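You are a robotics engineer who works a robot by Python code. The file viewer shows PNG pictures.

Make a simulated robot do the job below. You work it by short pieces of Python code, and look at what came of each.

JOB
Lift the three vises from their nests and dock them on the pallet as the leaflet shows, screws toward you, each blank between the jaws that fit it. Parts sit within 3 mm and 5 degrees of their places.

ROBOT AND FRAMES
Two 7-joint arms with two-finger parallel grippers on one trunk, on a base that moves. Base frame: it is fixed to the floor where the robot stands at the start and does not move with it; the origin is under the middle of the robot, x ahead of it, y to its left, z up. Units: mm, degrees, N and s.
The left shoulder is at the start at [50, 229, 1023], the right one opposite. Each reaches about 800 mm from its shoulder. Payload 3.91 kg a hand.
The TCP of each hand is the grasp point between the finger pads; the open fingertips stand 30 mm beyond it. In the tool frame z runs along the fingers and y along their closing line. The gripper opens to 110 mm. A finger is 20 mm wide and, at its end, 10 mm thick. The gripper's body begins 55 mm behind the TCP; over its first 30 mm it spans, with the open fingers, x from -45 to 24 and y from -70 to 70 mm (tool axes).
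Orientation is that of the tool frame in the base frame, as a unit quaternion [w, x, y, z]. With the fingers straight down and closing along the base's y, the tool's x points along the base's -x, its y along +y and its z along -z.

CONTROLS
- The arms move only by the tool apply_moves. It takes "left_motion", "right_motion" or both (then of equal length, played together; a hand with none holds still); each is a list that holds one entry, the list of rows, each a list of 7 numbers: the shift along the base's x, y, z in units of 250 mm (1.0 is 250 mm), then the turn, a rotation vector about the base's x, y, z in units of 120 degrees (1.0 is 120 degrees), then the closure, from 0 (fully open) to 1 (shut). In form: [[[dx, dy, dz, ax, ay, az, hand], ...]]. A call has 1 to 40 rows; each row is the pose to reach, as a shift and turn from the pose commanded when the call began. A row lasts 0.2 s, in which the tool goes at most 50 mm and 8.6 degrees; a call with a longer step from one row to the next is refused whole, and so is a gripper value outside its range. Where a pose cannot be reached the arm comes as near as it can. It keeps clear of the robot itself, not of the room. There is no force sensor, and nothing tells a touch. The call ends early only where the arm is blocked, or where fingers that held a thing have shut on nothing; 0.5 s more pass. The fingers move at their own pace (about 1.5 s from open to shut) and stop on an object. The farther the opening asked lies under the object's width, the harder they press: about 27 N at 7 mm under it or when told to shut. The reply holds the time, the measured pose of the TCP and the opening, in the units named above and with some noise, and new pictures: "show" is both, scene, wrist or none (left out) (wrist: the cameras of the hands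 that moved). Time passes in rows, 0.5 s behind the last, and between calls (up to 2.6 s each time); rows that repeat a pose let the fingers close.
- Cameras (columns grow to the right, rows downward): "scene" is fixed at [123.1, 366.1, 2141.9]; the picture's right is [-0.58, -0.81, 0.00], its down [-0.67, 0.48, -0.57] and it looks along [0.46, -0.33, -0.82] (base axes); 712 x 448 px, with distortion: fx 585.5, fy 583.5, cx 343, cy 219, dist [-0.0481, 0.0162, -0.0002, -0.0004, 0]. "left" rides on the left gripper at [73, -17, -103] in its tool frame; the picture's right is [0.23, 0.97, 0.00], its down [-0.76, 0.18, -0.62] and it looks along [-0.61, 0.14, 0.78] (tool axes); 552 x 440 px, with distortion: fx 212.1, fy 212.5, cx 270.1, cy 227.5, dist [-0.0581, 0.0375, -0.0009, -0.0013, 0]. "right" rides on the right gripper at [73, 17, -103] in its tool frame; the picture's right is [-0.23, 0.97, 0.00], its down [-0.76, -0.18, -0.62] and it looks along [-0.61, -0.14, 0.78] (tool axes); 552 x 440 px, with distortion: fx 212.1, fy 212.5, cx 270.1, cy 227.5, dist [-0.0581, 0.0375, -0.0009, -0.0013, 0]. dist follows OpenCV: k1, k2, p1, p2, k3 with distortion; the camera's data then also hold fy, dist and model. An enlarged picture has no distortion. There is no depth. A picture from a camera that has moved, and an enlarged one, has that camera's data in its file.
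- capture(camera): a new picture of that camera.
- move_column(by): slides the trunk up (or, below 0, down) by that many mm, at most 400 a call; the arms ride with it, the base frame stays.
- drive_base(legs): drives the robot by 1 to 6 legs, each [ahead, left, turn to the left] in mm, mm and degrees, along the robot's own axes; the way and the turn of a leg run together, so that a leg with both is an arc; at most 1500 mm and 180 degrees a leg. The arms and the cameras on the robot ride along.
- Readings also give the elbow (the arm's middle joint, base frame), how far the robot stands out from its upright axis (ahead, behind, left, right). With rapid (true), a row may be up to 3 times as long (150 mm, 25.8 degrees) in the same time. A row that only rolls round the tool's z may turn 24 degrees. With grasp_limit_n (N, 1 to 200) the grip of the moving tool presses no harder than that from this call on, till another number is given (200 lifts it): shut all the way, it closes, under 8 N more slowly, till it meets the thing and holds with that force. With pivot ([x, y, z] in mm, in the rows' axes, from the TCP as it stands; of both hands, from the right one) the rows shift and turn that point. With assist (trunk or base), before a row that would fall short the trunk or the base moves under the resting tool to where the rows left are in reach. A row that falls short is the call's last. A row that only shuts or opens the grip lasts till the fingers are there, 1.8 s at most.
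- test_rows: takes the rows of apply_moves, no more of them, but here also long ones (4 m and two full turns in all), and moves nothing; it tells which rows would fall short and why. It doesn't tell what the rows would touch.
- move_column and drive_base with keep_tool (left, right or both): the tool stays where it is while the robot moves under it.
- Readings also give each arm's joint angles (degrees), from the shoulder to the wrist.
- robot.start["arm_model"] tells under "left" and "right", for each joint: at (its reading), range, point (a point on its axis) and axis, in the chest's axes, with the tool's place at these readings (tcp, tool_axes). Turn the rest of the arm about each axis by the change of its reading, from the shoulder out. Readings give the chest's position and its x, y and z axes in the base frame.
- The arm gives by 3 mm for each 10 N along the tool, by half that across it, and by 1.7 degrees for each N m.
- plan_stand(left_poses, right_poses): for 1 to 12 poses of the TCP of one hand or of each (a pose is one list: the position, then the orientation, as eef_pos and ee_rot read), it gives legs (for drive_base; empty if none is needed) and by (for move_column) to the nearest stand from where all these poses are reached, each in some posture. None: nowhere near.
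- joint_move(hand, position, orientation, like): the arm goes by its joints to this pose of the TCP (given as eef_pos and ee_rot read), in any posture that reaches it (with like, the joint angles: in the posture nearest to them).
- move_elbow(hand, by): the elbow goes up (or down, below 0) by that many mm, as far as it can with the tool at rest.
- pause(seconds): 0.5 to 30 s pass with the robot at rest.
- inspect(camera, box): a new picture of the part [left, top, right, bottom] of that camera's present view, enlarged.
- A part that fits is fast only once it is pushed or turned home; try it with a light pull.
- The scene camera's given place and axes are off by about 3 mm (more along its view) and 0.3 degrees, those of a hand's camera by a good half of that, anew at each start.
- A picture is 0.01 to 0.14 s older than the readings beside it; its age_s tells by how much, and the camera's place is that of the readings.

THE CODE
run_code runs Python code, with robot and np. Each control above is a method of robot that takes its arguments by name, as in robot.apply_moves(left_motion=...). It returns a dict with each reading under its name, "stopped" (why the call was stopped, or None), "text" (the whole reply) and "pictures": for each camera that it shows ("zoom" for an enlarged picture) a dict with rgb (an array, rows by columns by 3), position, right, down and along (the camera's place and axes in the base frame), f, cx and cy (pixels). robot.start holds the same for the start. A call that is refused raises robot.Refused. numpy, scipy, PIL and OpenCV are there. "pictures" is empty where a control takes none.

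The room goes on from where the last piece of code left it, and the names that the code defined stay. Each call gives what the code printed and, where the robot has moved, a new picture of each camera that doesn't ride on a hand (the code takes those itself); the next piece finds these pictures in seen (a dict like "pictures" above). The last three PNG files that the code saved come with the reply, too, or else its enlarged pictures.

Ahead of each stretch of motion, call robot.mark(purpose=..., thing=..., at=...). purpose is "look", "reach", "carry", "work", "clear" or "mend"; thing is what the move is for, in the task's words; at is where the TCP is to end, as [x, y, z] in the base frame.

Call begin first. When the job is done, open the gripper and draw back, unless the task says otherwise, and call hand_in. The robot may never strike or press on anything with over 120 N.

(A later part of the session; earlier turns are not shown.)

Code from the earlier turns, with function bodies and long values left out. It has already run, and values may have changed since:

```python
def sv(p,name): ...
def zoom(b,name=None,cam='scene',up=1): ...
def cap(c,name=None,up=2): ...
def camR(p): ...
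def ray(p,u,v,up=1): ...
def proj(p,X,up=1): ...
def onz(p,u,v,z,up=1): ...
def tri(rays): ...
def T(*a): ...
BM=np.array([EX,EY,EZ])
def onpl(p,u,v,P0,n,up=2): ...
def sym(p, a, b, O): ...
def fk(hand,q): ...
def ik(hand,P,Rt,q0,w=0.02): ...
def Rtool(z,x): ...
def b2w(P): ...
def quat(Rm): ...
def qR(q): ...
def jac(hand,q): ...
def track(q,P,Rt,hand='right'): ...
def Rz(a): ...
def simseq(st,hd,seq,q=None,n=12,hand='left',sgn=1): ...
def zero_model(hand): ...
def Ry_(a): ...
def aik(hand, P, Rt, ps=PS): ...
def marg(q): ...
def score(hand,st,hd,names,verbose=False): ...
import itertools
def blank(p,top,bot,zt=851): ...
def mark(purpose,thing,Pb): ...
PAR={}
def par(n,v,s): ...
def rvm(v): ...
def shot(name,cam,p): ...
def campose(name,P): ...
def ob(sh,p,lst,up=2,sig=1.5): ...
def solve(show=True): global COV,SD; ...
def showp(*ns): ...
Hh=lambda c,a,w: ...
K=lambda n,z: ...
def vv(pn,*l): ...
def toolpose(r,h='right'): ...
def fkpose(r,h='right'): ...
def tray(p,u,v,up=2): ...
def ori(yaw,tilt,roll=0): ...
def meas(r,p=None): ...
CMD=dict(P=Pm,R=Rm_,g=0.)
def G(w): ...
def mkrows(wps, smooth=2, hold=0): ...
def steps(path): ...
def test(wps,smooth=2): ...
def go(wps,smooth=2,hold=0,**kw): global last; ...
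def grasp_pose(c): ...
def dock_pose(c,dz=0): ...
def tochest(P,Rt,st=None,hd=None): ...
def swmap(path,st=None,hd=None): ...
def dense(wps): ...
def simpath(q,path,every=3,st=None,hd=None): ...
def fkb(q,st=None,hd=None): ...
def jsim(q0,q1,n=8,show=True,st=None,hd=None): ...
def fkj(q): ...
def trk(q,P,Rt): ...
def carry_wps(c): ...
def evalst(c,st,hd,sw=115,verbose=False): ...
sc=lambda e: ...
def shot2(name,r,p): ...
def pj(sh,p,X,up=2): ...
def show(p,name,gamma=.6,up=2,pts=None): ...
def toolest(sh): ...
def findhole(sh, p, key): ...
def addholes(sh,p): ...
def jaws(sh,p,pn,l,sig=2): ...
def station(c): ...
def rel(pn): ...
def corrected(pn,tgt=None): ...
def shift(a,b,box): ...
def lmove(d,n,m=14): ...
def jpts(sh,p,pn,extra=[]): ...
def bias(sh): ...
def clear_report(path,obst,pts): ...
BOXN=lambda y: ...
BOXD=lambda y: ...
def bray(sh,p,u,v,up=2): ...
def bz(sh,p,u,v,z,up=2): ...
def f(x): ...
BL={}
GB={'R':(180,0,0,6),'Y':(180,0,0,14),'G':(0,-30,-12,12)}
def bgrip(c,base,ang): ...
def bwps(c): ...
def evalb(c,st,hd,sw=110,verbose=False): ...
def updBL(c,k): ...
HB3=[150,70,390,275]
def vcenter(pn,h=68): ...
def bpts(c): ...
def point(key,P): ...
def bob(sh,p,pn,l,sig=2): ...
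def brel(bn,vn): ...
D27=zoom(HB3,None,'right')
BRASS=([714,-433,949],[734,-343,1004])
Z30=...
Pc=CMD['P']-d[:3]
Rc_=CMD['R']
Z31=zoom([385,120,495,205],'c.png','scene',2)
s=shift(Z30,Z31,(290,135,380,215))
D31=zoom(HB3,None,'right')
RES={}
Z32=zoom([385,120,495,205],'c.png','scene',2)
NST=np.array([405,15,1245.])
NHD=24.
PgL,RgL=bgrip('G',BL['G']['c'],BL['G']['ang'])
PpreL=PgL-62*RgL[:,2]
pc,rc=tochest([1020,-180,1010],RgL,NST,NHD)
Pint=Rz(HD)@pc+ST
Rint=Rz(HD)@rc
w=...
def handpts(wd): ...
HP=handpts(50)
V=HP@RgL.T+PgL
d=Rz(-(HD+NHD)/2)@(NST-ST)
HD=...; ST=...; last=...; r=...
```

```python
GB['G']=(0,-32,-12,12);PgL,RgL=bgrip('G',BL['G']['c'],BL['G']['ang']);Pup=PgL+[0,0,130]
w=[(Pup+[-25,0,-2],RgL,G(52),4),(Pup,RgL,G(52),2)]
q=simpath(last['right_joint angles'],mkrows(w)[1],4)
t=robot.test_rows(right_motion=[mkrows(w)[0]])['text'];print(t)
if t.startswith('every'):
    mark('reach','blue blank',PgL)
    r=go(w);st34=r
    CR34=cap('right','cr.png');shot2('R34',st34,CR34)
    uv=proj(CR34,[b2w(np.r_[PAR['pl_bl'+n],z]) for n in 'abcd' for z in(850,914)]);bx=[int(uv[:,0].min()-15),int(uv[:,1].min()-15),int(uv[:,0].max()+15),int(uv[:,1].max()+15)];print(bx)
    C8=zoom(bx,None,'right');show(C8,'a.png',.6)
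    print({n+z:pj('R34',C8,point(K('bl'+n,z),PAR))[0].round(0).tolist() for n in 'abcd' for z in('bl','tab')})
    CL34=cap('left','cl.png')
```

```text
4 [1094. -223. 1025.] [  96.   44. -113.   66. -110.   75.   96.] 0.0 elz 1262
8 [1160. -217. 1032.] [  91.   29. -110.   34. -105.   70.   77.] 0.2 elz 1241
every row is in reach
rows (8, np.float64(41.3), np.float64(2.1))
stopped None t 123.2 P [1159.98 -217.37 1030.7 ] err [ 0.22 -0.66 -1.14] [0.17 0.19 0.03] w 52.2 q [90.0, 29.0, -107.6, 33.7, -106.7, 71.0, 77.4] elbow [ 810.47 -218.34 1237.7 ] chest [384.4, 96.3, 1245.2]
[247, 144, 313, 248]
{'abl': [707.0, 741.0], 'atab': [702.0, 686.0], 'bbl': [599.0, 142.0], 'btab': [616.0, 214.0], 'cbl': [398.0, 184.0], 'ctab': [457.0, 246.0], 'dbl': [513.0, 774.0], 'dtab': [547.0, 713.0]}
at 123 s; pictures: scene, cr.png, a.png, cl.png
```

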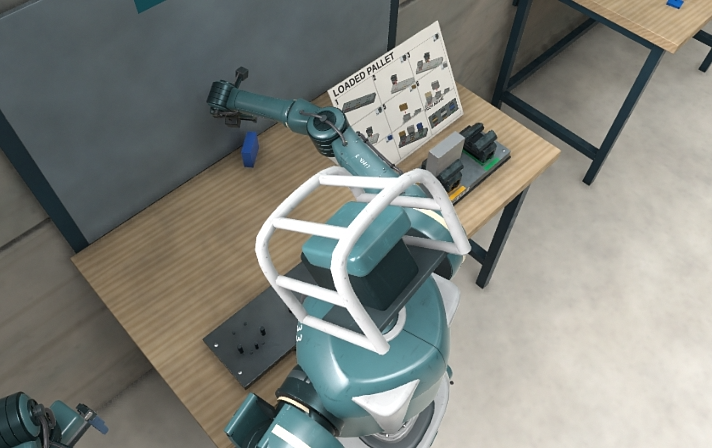

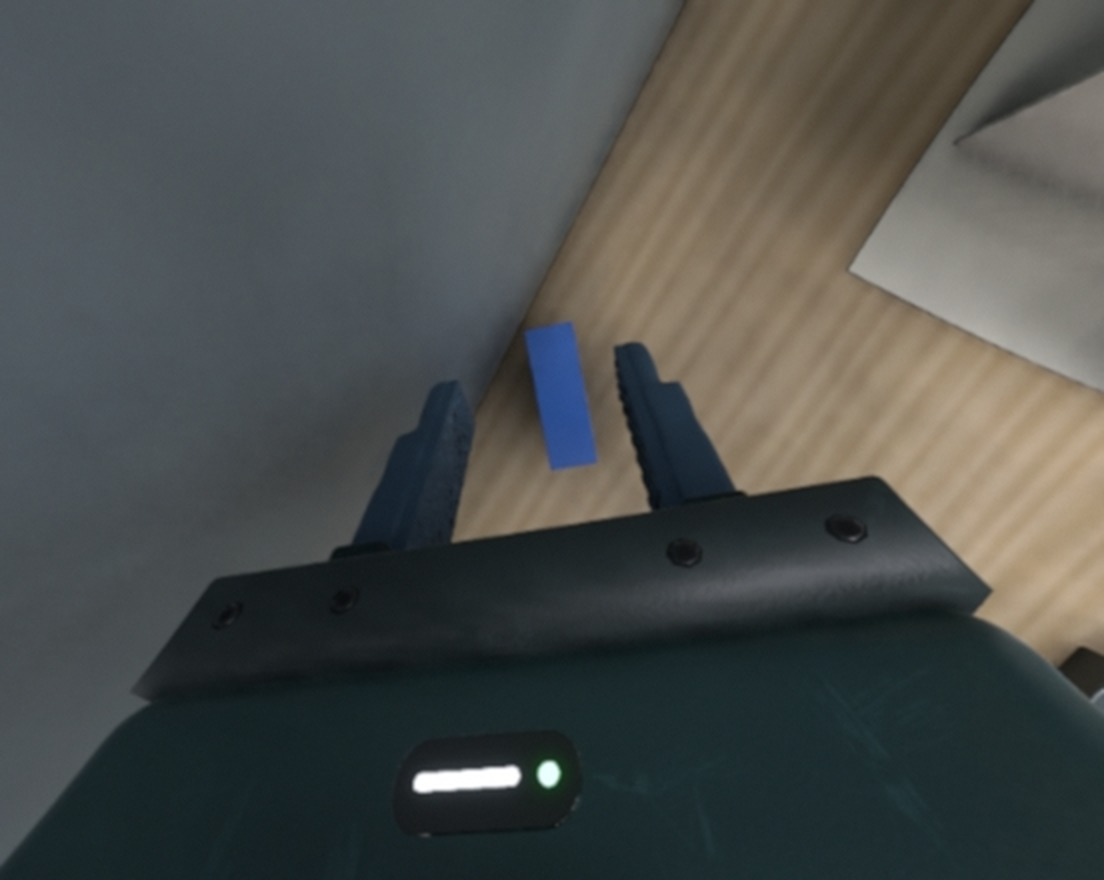

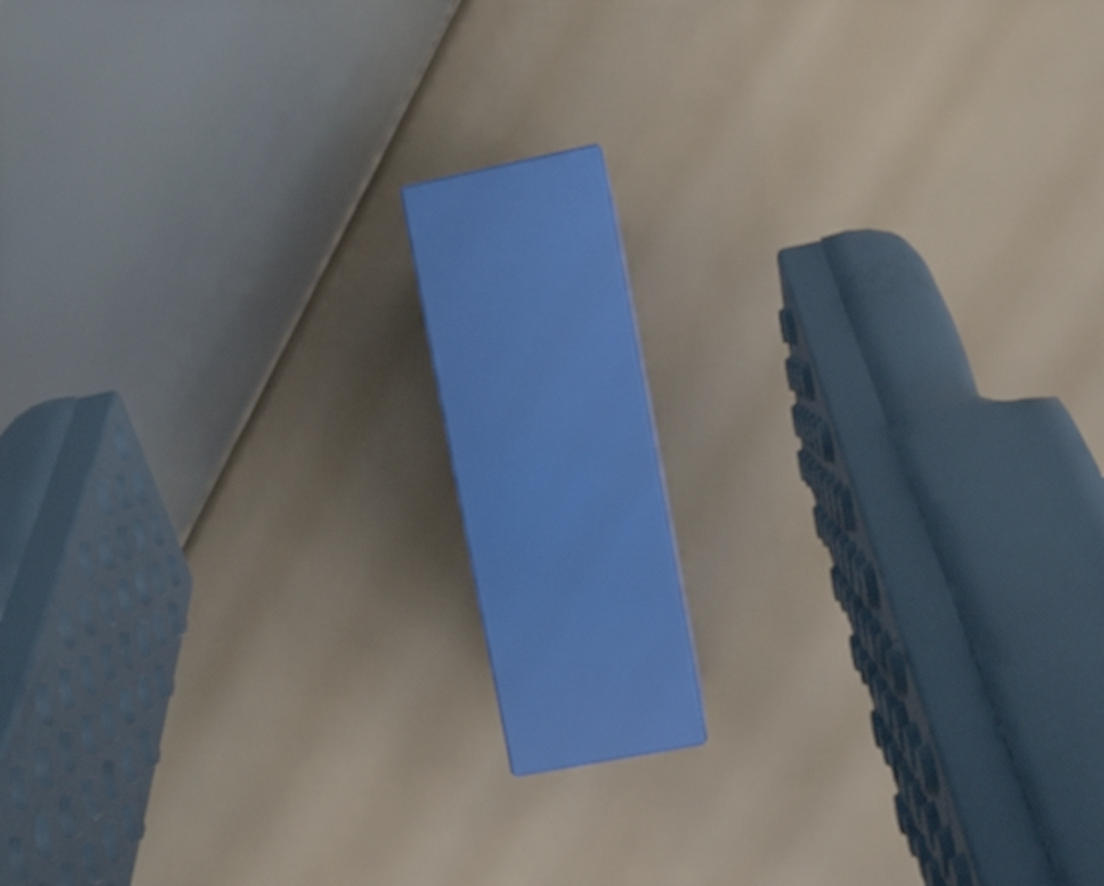

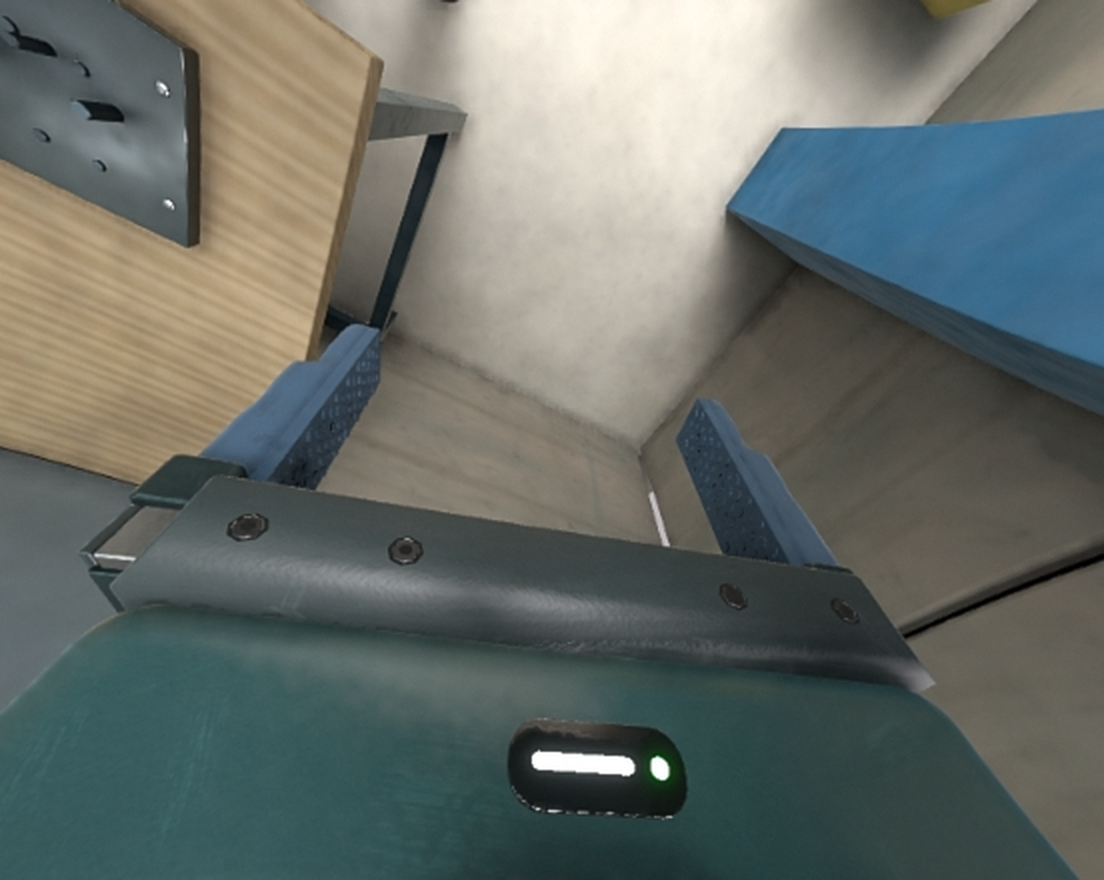

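```python
ob('R34',C8,[(K('bla','bl'),708,744),(K('blb','bl'),601,143),(K('blc','bl'),400,187),(K('bld','bl'),512,777)],sig=2)
solve();updBL('G','bl');b=bias('R34');print(toolest('R34')[0]-bgrip('G',BL['G']['c'],BL['G']['ang'])[0])
mark('reach','blue blank',PgL)
r=robot.move_column(by=-129);last=st35=r;CMD['P']=CMD['P']+[0,0,-129];print(r['stopped'],meas(r)[0]-CMD['P'],r['chest position'])
CR35=cap('right','cr.png');shot2('R35',st35,CR35);D35=zoom(HB3,None,'right');show(D35,'a.png',.6)
print({n+z:pj('R35',D35,point(K('bl'+n,z),PAR))[0].round(0).tolist() for n in 'abcd' for z in('bl','tab')})
```

```text
rms 0.59
  out S ('v', 'hR7', 'j0', 1, -1) [ 3.22 -1.08]
  out S ('v', 'hR7', 'j1', 1, -1) [ 3.28 -1.49]
  out S ('v', 'hR10', 'j0', 1, -1) [ 3.63 -0.92]
G {'c': array([1167.22, -226.04,  850.91]), 'ang': np.float64(-50.27458750395546), 'L': np.float64(79.40614183211613), 'T': np.float64(26.62377253763076), 'H': 63.82079709179027}
bias [-0.15  0.66 -1.15] [0.1  0.13 0.01]
[  0.07   0.76 127.97]
None [ 0.23 -0.56  1.06] [383.5, 96.5, 1114.7]
{'abl': [684.0, 850.0], 'atab': [675.0, 749.0], 'bbl': [567.0, 211.0], 'btab': [601.0, 342.0], 'cbl': [355.0, 263.0], 'ctab': [465.0, 372.0], 'dbl': [484.0, 879.0], 'dtab': [544.0, 770.0]}
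at 125 s; pictures: scene, cr.png, a.png
```

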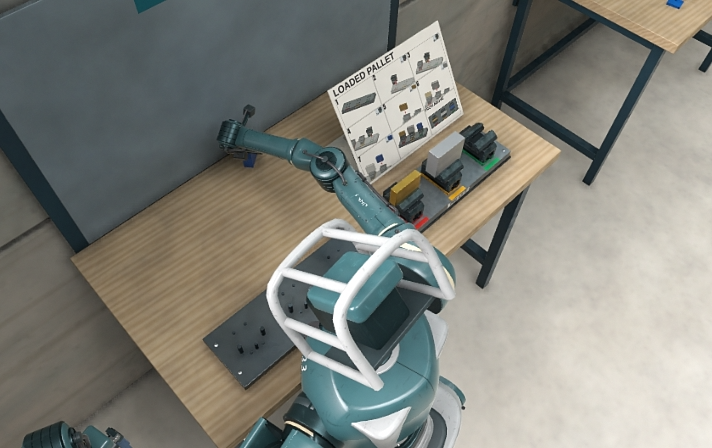

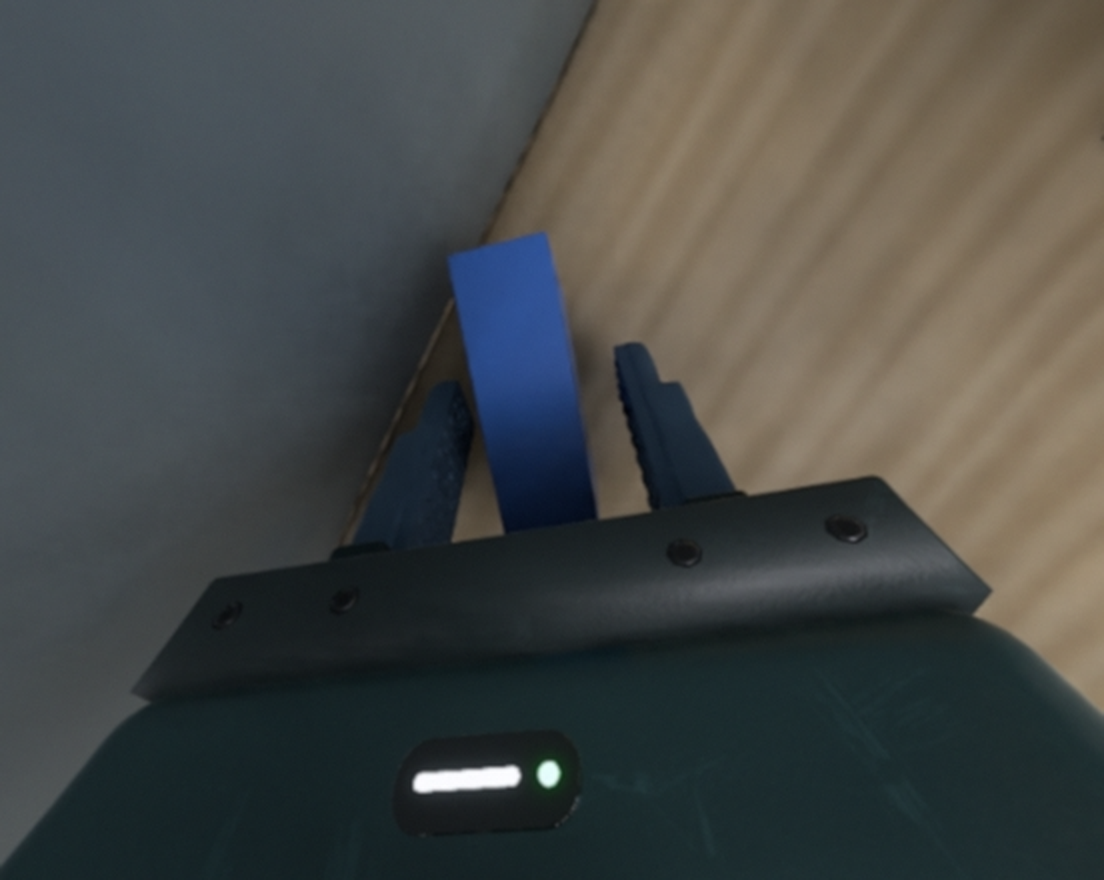

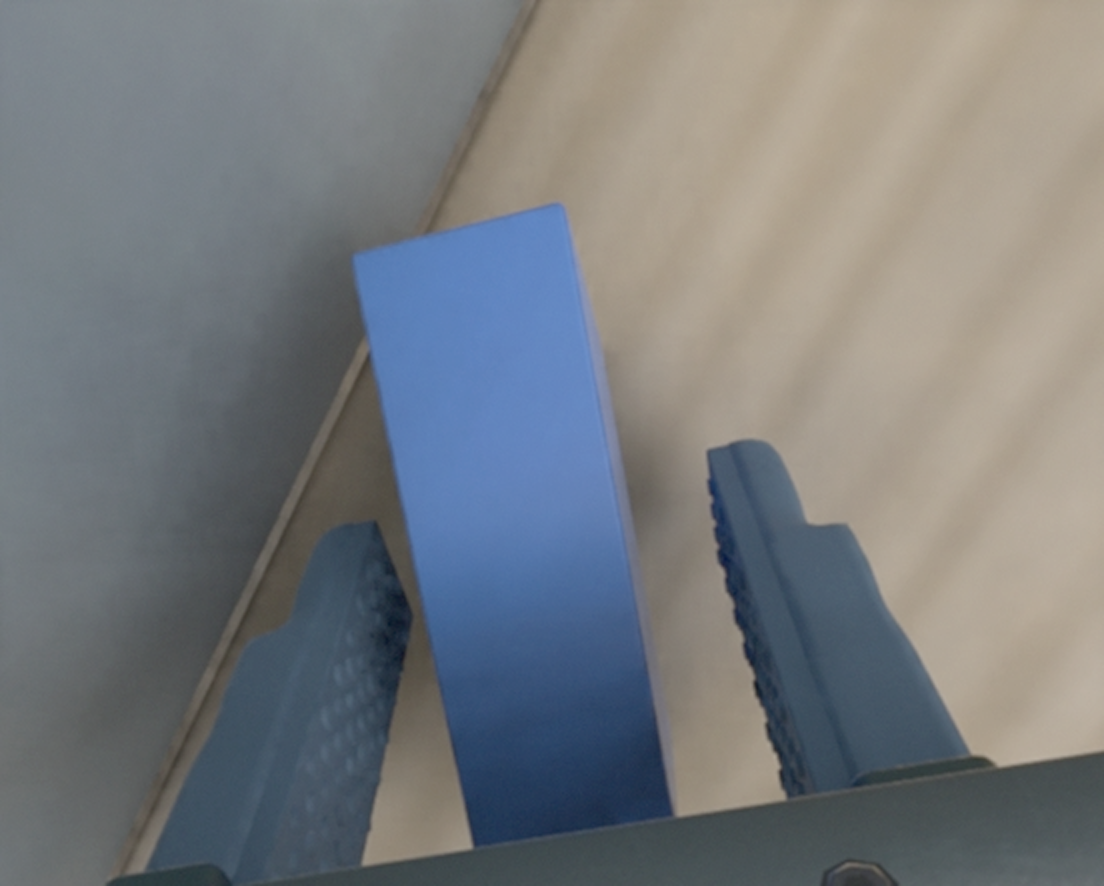

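```python
Z35=zoom([365,150,475,230],'b.png','scene',2)
mark('reach','blue blank',PgL)
r=go([(None,None,1,1)],smooth=0);D36=zoom(HB3,None,'right')
assert 24<r['right_width']<29
Pd,Rd=bgrip('G',vcenter('hG19'),-90+PAR['hG19'][5]);Pd=Pd+[.6,1,1];print(Pd)
mark('carry','blue blank',Pd)
r=robot.move_column(by=129);last=r;CMD['P']=CMD['P']+[0,0,129];print(r['stopped'],meas(r)[0]-CMD['P'],r['right_width'])
w=[([1120,-215,1034],RgL,1,2),([870,-235,1040],ori(-76,-32),1,7),([812,-400,1050],Rd,1,5),([800,-640,1050],Rd,1,6),(Pd+[5,0,34],Rd,1,3),(Pd+[0,0,14],Rd,1,2.5)]
GREY2=([706,-589,949],[740,-485,1028])
rows,path=mkrows(w);clear_report(path,[BRASS,GREY2,BOXD(-387.5),BOXD(-537.5),BOXD(-687.5)],bpts('G'))
print([round(min(np.linalg.norm(np.maximum(0,np.maximum(np.array(GREY2[0])-v,v-np.array(GREY2[1])))) for v in handpts(27)@R_.T+P)) for P,R_,_ in path])
q=simpath(last['right_joint angles'],path,4)
t=robot.test_rows(right_motion=[mkrows(w+[(Pd,Rd,1,2),(Pd+[0,0,80],Rd,1,3)])[0]])['text'];print(t)
if t.startswith('every'):
    r=go(w);st37=r
    CR37=cap('right');shot2('R37',st37,CR37)
    D37=zoom(HB3,None,'right');show(D37,'a.png',.55);print(jpts('R37',D37,'hG19',[('j2',1,1),('j2',-1,1),('jt',1,1),('jt',-1,1)]).round(0).tolist())
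    Z37=zoom([420,100,530,180],'c.png','scene',2)
```

```text
rows (1, np.float64(0.0), np.float64(0.0))
stopped None t 126.2 P [1160.12 -217.08  903.4 ] err [ 0.36 -0.38  0.56] [ 0.13  0.05 -0.1 ] w 27.0 q [91.0, 29.1, -110.6, 34.3, -104.4, 70.4, 77.9] elbow [ 810.47 -219.85 1112.1 ] chest [383.6, 96.6, 1114.7]
[ 725.15 -674.41 1002.09]
None [-0.21 -0.8  -2.84] 27.0
clear [363, 349, 326, 296, 261, 228, 194, 162, 131, 102, 78, 65, 58, 52, 48, 46, 45, 44, 43, 43, 40, 36, 31, 25, 18, 11, 7, 6]
[424, 413, 396, 374, 347, 323, 301, 283, 269, 244, 213, 179, 145, 111, 78, 51, 44, 40, 38, 37, 45, 44, 36, 33, 29, 24, 21, 21]
4 [1084. -218. 1035.] [  98.   44. -114.   69. -110.   78.   99.] 0.0 elz 1270
8 [ 941. -229. 1038.] [ 104.   60. -117.  104. -112.   94.  129.] 0.0 elz 1278
12 [ 847. -301. 1044.] [ 109.   80. -118.  121. -114.  104.  137.] 0.0 elz 1259
16 [ 810. -440. 1050.] [ 112.  103. -115.  116. -124.  105.  116.] 0.0 elz 1217
20 [ 802. -600. 1050.] [ 112.  111. -109.   93. -130.   91.   88.] 0.0 elz 1204
24 [ 736. -671. 1035.] [ 111.  120. -106.   87. -131.   83.   75.] 0.0 elz 1190
28 [ 725. -674. 1016.] [ 111.  122. -108.   87. -132.   80.   75.] 0.0 elz 1185
every row is in reach
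rows (28, np.float64(40.0), np.float64(3.7))
stopped None t 134.3 P [ 724.23 -674.03 1015.2 ] err [-0.92  0.38 -0.89] [-0.    0.15  0.06] w 27.0 q [108.4, 121.8, -107.6, 87.1, -130.5, 79.1, 76.4] elbow [ 444.87 -468.55 1190.3 ] chest [383.8, 94.6, 1244.8]
[[508.0, 753.0], [434.0, 384.0], [539.0, 748.0], [466.0, 377.0], [544.0, 740.0], [474.0, 384.0], [566.0, 736.0], [497.0, 379.0], [676.0, 724.0], [607.0, 344.0], [709.0, 719.0], [641.0, 336.0], [758.0, 704.0], [694.0, 333.0], [780.0, 691.0], [720.0, 340.0], [467.0, 754.0], [393.0, 402.0], [452.0, 748.0], [383.0, 417.0]]
at 134 s; pictures: scene, b.png, a.png, c.png
```

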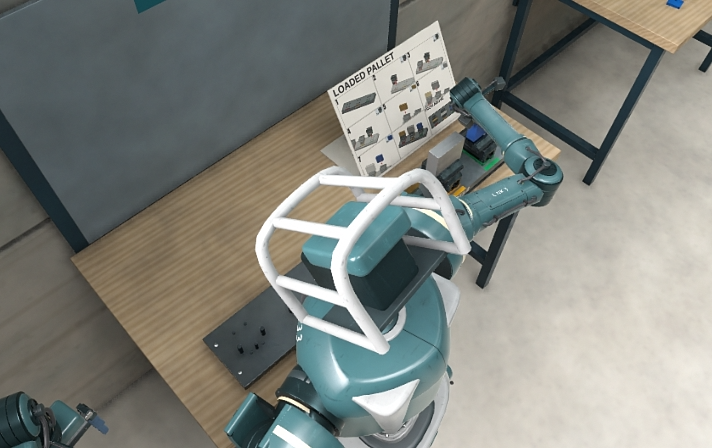

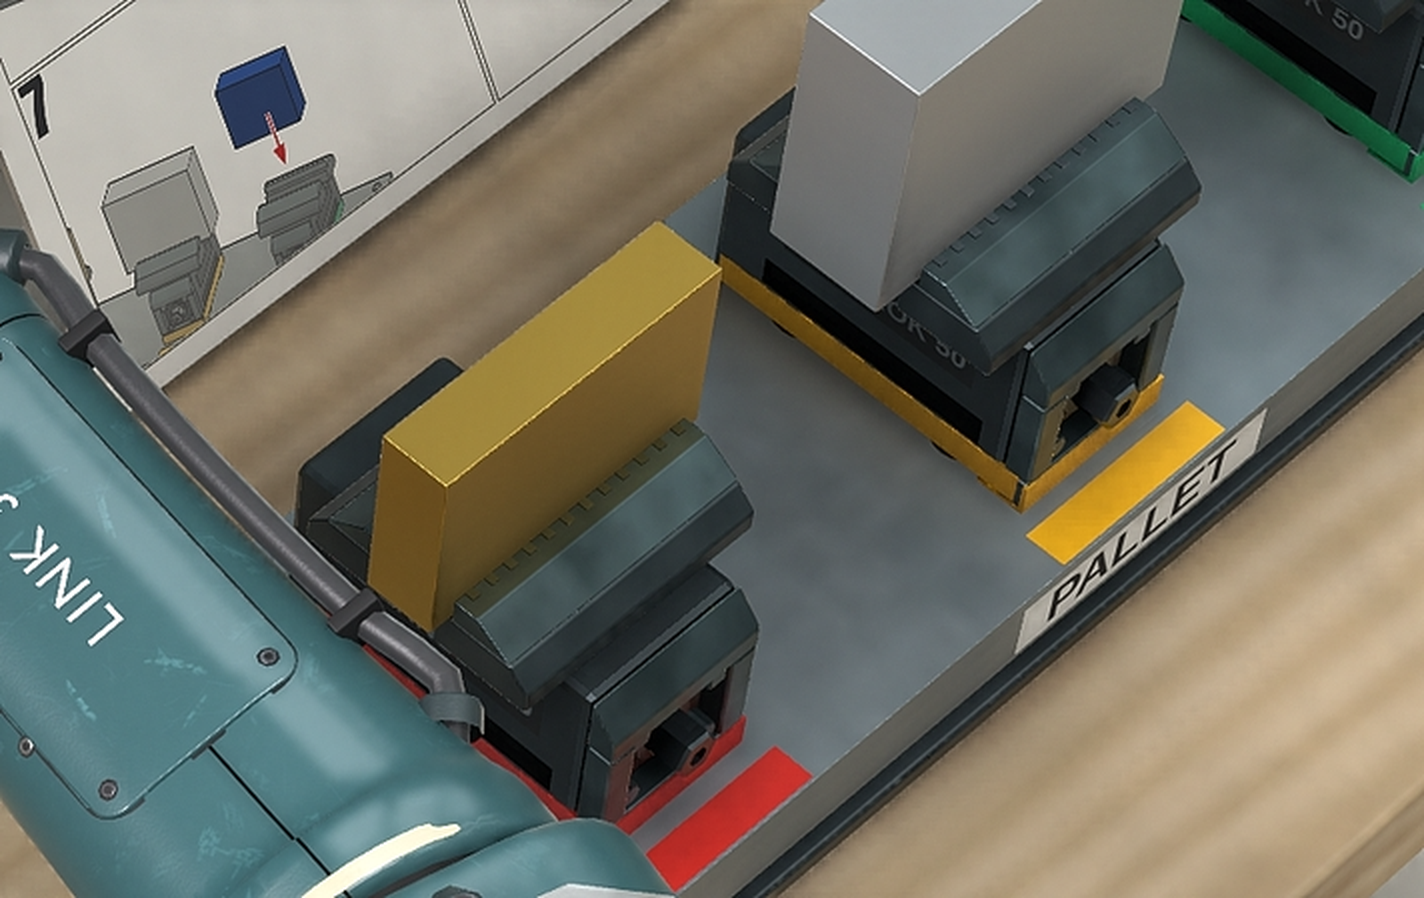

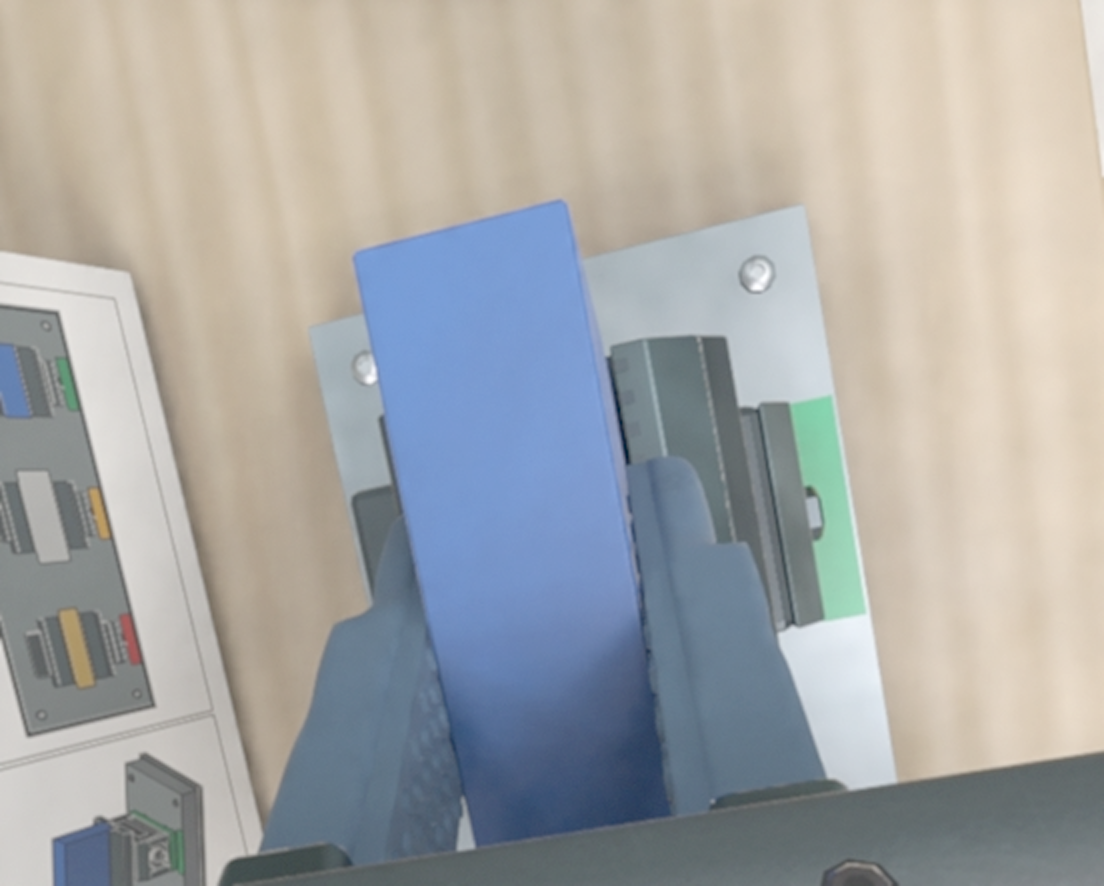

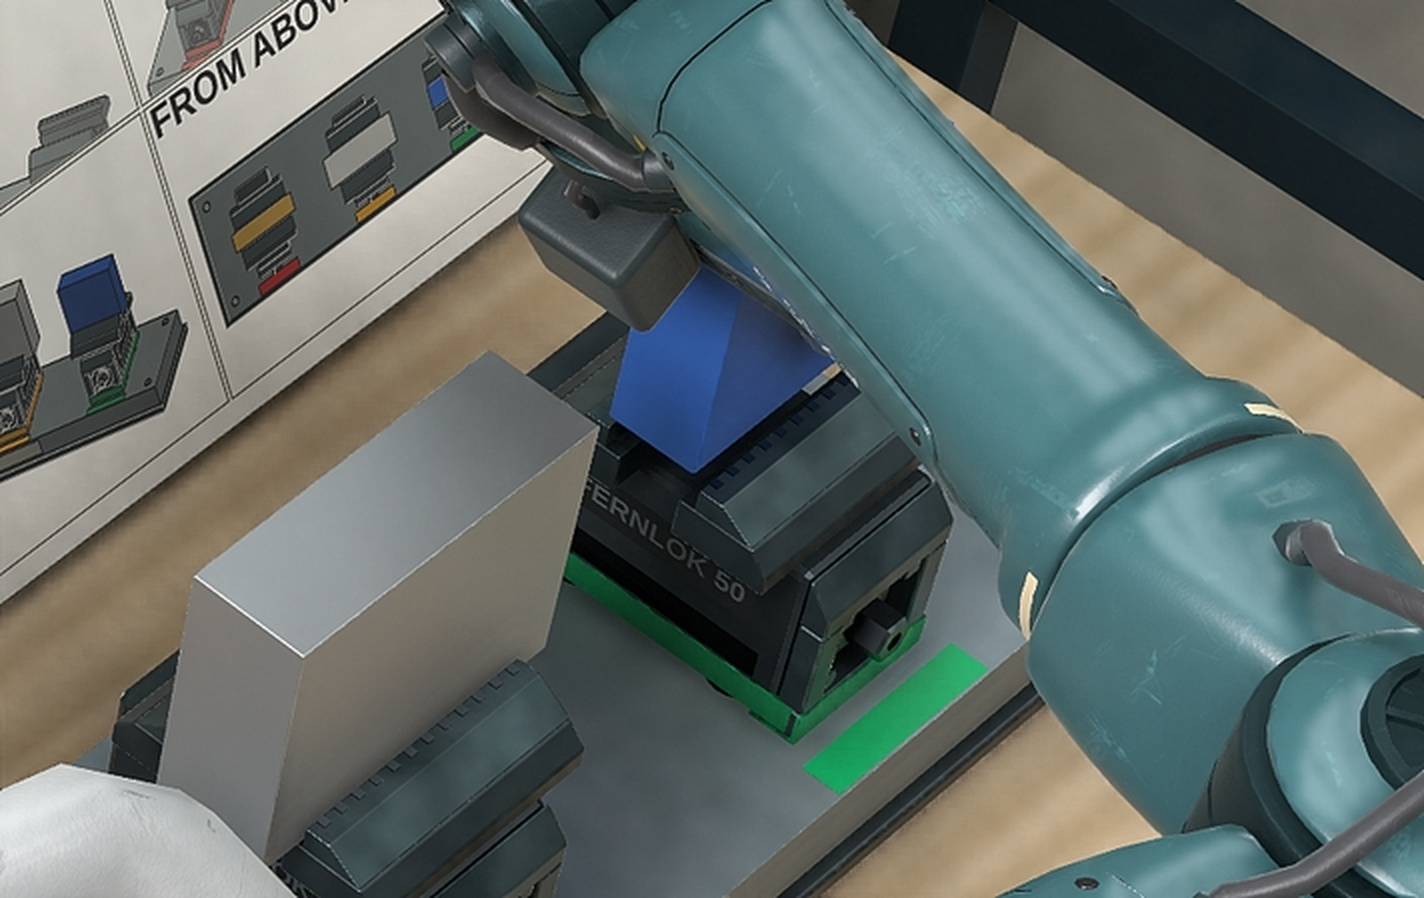

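```python
par('dimG',[BL['G']['T'],BL['G']['L'],BL['G']['H']],[.3,.3,.3]);par('bG37',[724,-687,963,0,0,0],[10,10,10,.5,.5,.5])
bob('R37',D37,'bG37',[(1,-1,1,353,254),(-1,-1,1,565,199),(1,30.,1,477,847),(-1,30.,1,671,817)])
bob('S',Z37,'bG37',[(1,1,0,610,415),(-1,1,0,693,474),(-1,-15.,0,833,363)])
ob('R37',D37,vv('hG19',(('j0',-1,-1),610,347),(('j1',-1,-1),645,338),(('j2',-1,-1),698,335))+[(('pf','Y','cn',-1),805,205),(('pf','Y','cf',-1),308,327),(('pf','G','mo',-1),832,395),(('pf','G','mo',1),865,614)])
par('bR35',[724,-387,950,0,0,0],[10,10,10,.1,.1,2]);par('bY35',[724,-537,950,0,0,0],[10,10,10,.1,.1,2])
bob('S',Z35,'bR35',[(-1,1,1,445,487),(1,1,1,384,436),(1,-1,1,658,220),(-1,-1,1,721,269),(1,1,0,368,582),(-1,1,0,429,633),(-1,-1,0,697,419)])
bob('R27',D27,'bR35',[(-1,1,0,430,251),(1,1,0,553,219),(-1,1,1,372,383),(1,1,1,552,340),(-1,-30.,1,535,838)])
ob('R27',D27,[(('pf','Y','cn',1),118,52),(('pf','R','mi',1),282,295),(('pf','R','mo',1),234,308)]+vv('hR10',(('jt',1,1),711,209),(('j0',1,1),573,277),(('j1',1,1),617,266),(('j2',1,1),685,236),(('j2',1,-1),331,322)))
bob('S',Z37,'bY35',[(-1,1,1,302,658),(1,1,1,194,578),(1,-1,1,490,350),(-1,-1,1,599,427),(-1,-1,0,546,646)])
bob('S',Z35,'bY35',[(1,1,0,770,232),(-1,1,0,877,312)])
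solve();bias('R37');d=brel('bG37','hG19');showp('bG37');P,Rt=toolest('R37');print('in hand',Rt.T@(PAR['bG37'][:3]-P),RgL.T@(BL['G']['c']-toolest('R35')[0]))
brel('bR35','hR10');brel('bY35','hY16');showp('bR35','bY35')
```

```text
rms 0.59
  out S ('v', 'hR7', 'j0', 1, -1) [ 3.22 -1.1 ]
  out S ('v', 'hR7', 'j1', 1, -1) [ 3.28 -1.51]
  out S ('v', 'hR10', 'j0', 1, -1) [ 3.64 -0.95]
bias [-0.26  0.62 -0.59] [0.04 0.08 0.04]
rel bG37 [ 0.9  -0.12 12.09 -0.23  0.09 -0.23]
bG37 [ 725.34 -687.22  961.63   -0.23    0.09   -0.29] +- [0.52 0.72 0.98 0.45 0.35 0.2 ]
in hand [-17.12  -0.52  52.81] [-18.29  -0.03  51.05]
rel bR35 [-0.22  0.17  0.46  0.02 -0.01 -0.04]
rel bY35 [-0.42  0.93  1.12 -0.04  0.01 -0.23]
bR35 [ 723.73 -387.33  949.95    0.02   -0.01    0.12] +- [0.24 0.29 0.51 0.09 0.09 0.18]
bY35 [ 722.54 -535.89  951.07   -0.04    0.01   -0.17] +- [1.84 2.91 3.84 0.09 0.09 0.22]
at 134 s; pictures: none, as the robot has not moved
```

```python
Pc=CMD['P']+[-.75,0,-12.8];Rc_=Rz(.15)@CMD['R']
mark('carry','blue blank',Pc)
r=go([(Pc+[0,0,10.5],Rc_,1,2),(Pc+[0,0,-1.2],Rc_,1,4)],smooth=1);st38=r
CR38=cap('right');shot2('R38',st38,CR38);D38=zoom(HB3,None,'right');show(D38,'a.png',.55)
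Z38=zoom([420,100,530,180],'c.png','scene',2)
```

```text
rows (7, np.float64(2.9), np.float64(0.1))
stopped None t 136.2 P [ 723.94 -673.18 1003.5 ] err [-0.46  1.22  1.41] [ 0.01  0.08 -0.33] w 27.0 q [108.4, 121.6, -110.0, 86.6, -130.6, 77.0, 77.7] elbow [ 443.05 -466.38 1193.  ] chest [383.4, 95.1, 1244.9]
at 136 s; pictures: scene, a.png, c.png
```

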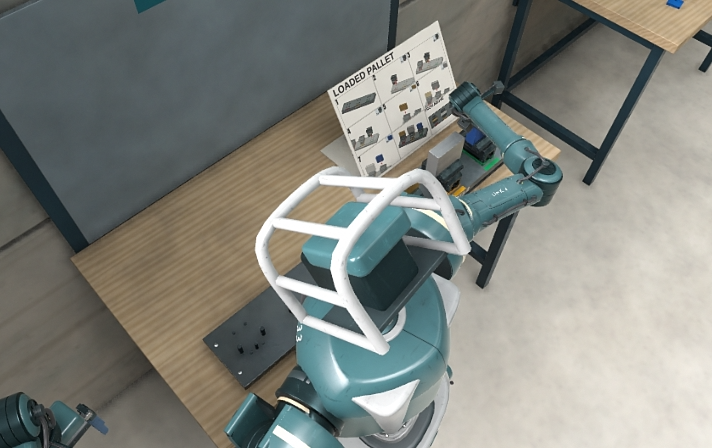

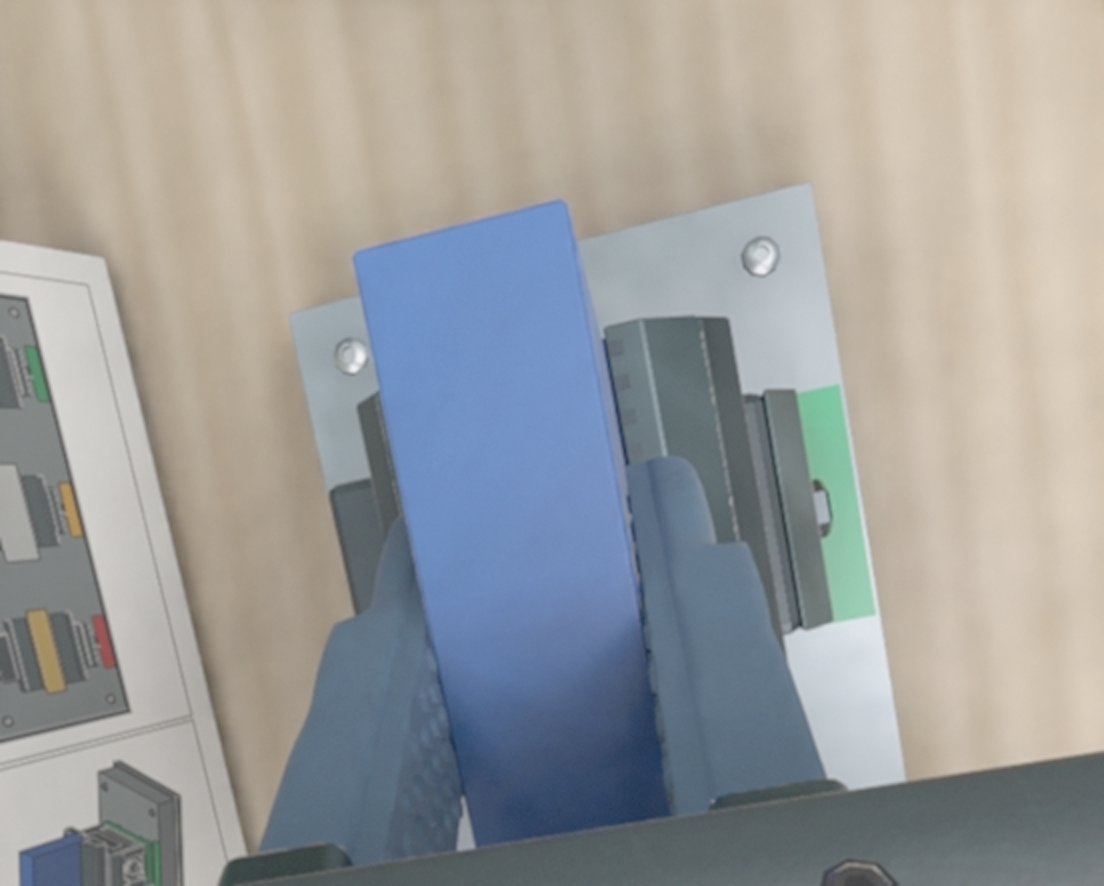

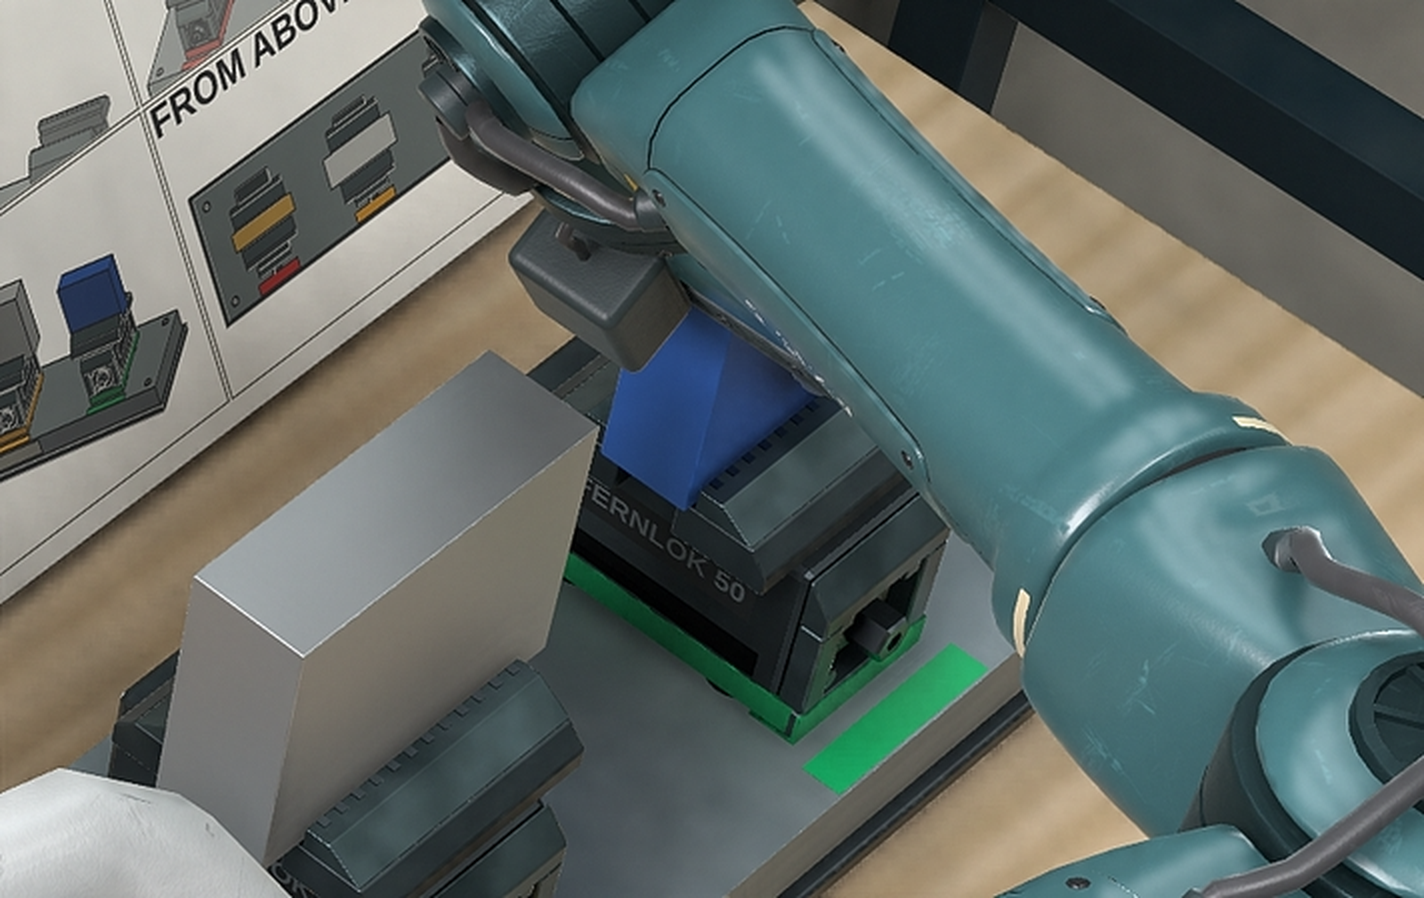

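```python
par('bG38',[724,-687,950,0,0,0],[10,10,10,.3,.3,.5])
bob('R38',D38,'bG38',[(1,-1,1,353,254),(-1,-1,1,565,199),(1,30.,1,477,847),(-1,30.,1,671,817)])
bob('S',Z38,'bG38',[(1,1,0,601,452),(-1,1,0,684,511)])
ob('R38',D38,vv('hG19',(('j0',-1,-1),604,327),(('j1',-1,-1),640,319),(('j2',-1,-1),698,316))+[(('pf','Y','cn',-1),811,182),(('pf','Y','cf',-1),289,313),(('pf','G','mo',-1),840,384),(('pf','G','mo',1),875,615)])
solve();d=brel('bG38','hG19')
assert np.linalg.norm(d[:3])<2
Pend=np.array([660,-760,1125.])
w=[(Pc+[0,0,75],Rc_,G(75),3),(Pend,Rc_,0,4)]
t=robot.test_rows(right_motion=[mkrows(w)[0]])['text'];print(t)
if t.startswith('every'):
    mark('clear','blue blank',Pend)
    r=go([(None,None,G(54),1)],smooth=0)
    r=go(w);st39=r
    CR39=cap('right','cr.png')
    Z39=zoom([420,100,530,180],'c.png','scene',2);Zf=zoom([350,90,540,240],'b.png','scene',2)
```

```text
rms 0.58
  out S ('v', 'hR7', 'j0', 1, -1) [ 3.22 -1.09]
  out S ('v', 'hR7', 'j1', 1, -1) [ 3.27 -1.51]
  out S ('v', 'hR10', 'j0', 1, -1) [ 3.64 -0.95]
rel bG38 [ 0.5   0.34 -0.72 -0.1   0.1  -0.32]
every row is in reach
rows (1, np.float64(0.0), np.float64(0.0))
stopped None t 136.9 P [ 724.62 -673.38 1003.1 ] err [0.22 1.03 1.01] [ 0.07  0.03 -0.22] w 53.6 q [108.4, 121.7, -110.1, 86.6, -130.6, 76.9, 77.8] elbow [ 446.03 -468.21 1189.6 ] chest [383.7, 94.9, 1244.8]
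rows (9, np.float64(29.2), np.float64(0.0))
stopped None t 139.1 P [ 659.44 -759.58 1121.7 ] err [-0.56  0.42 -3.3 ] [ 0.31 -0.2  -0.08] w 110.2 q [103.2, 121.8, -83.2, 70.7, -127.5, 84.4, 50.6] elbow [ 439.27 -467.48 1213.  ] chest [383.7, 94.8, 1244.8]
at 139 s; pictures: scene, cr.png, c.png, b.png
```

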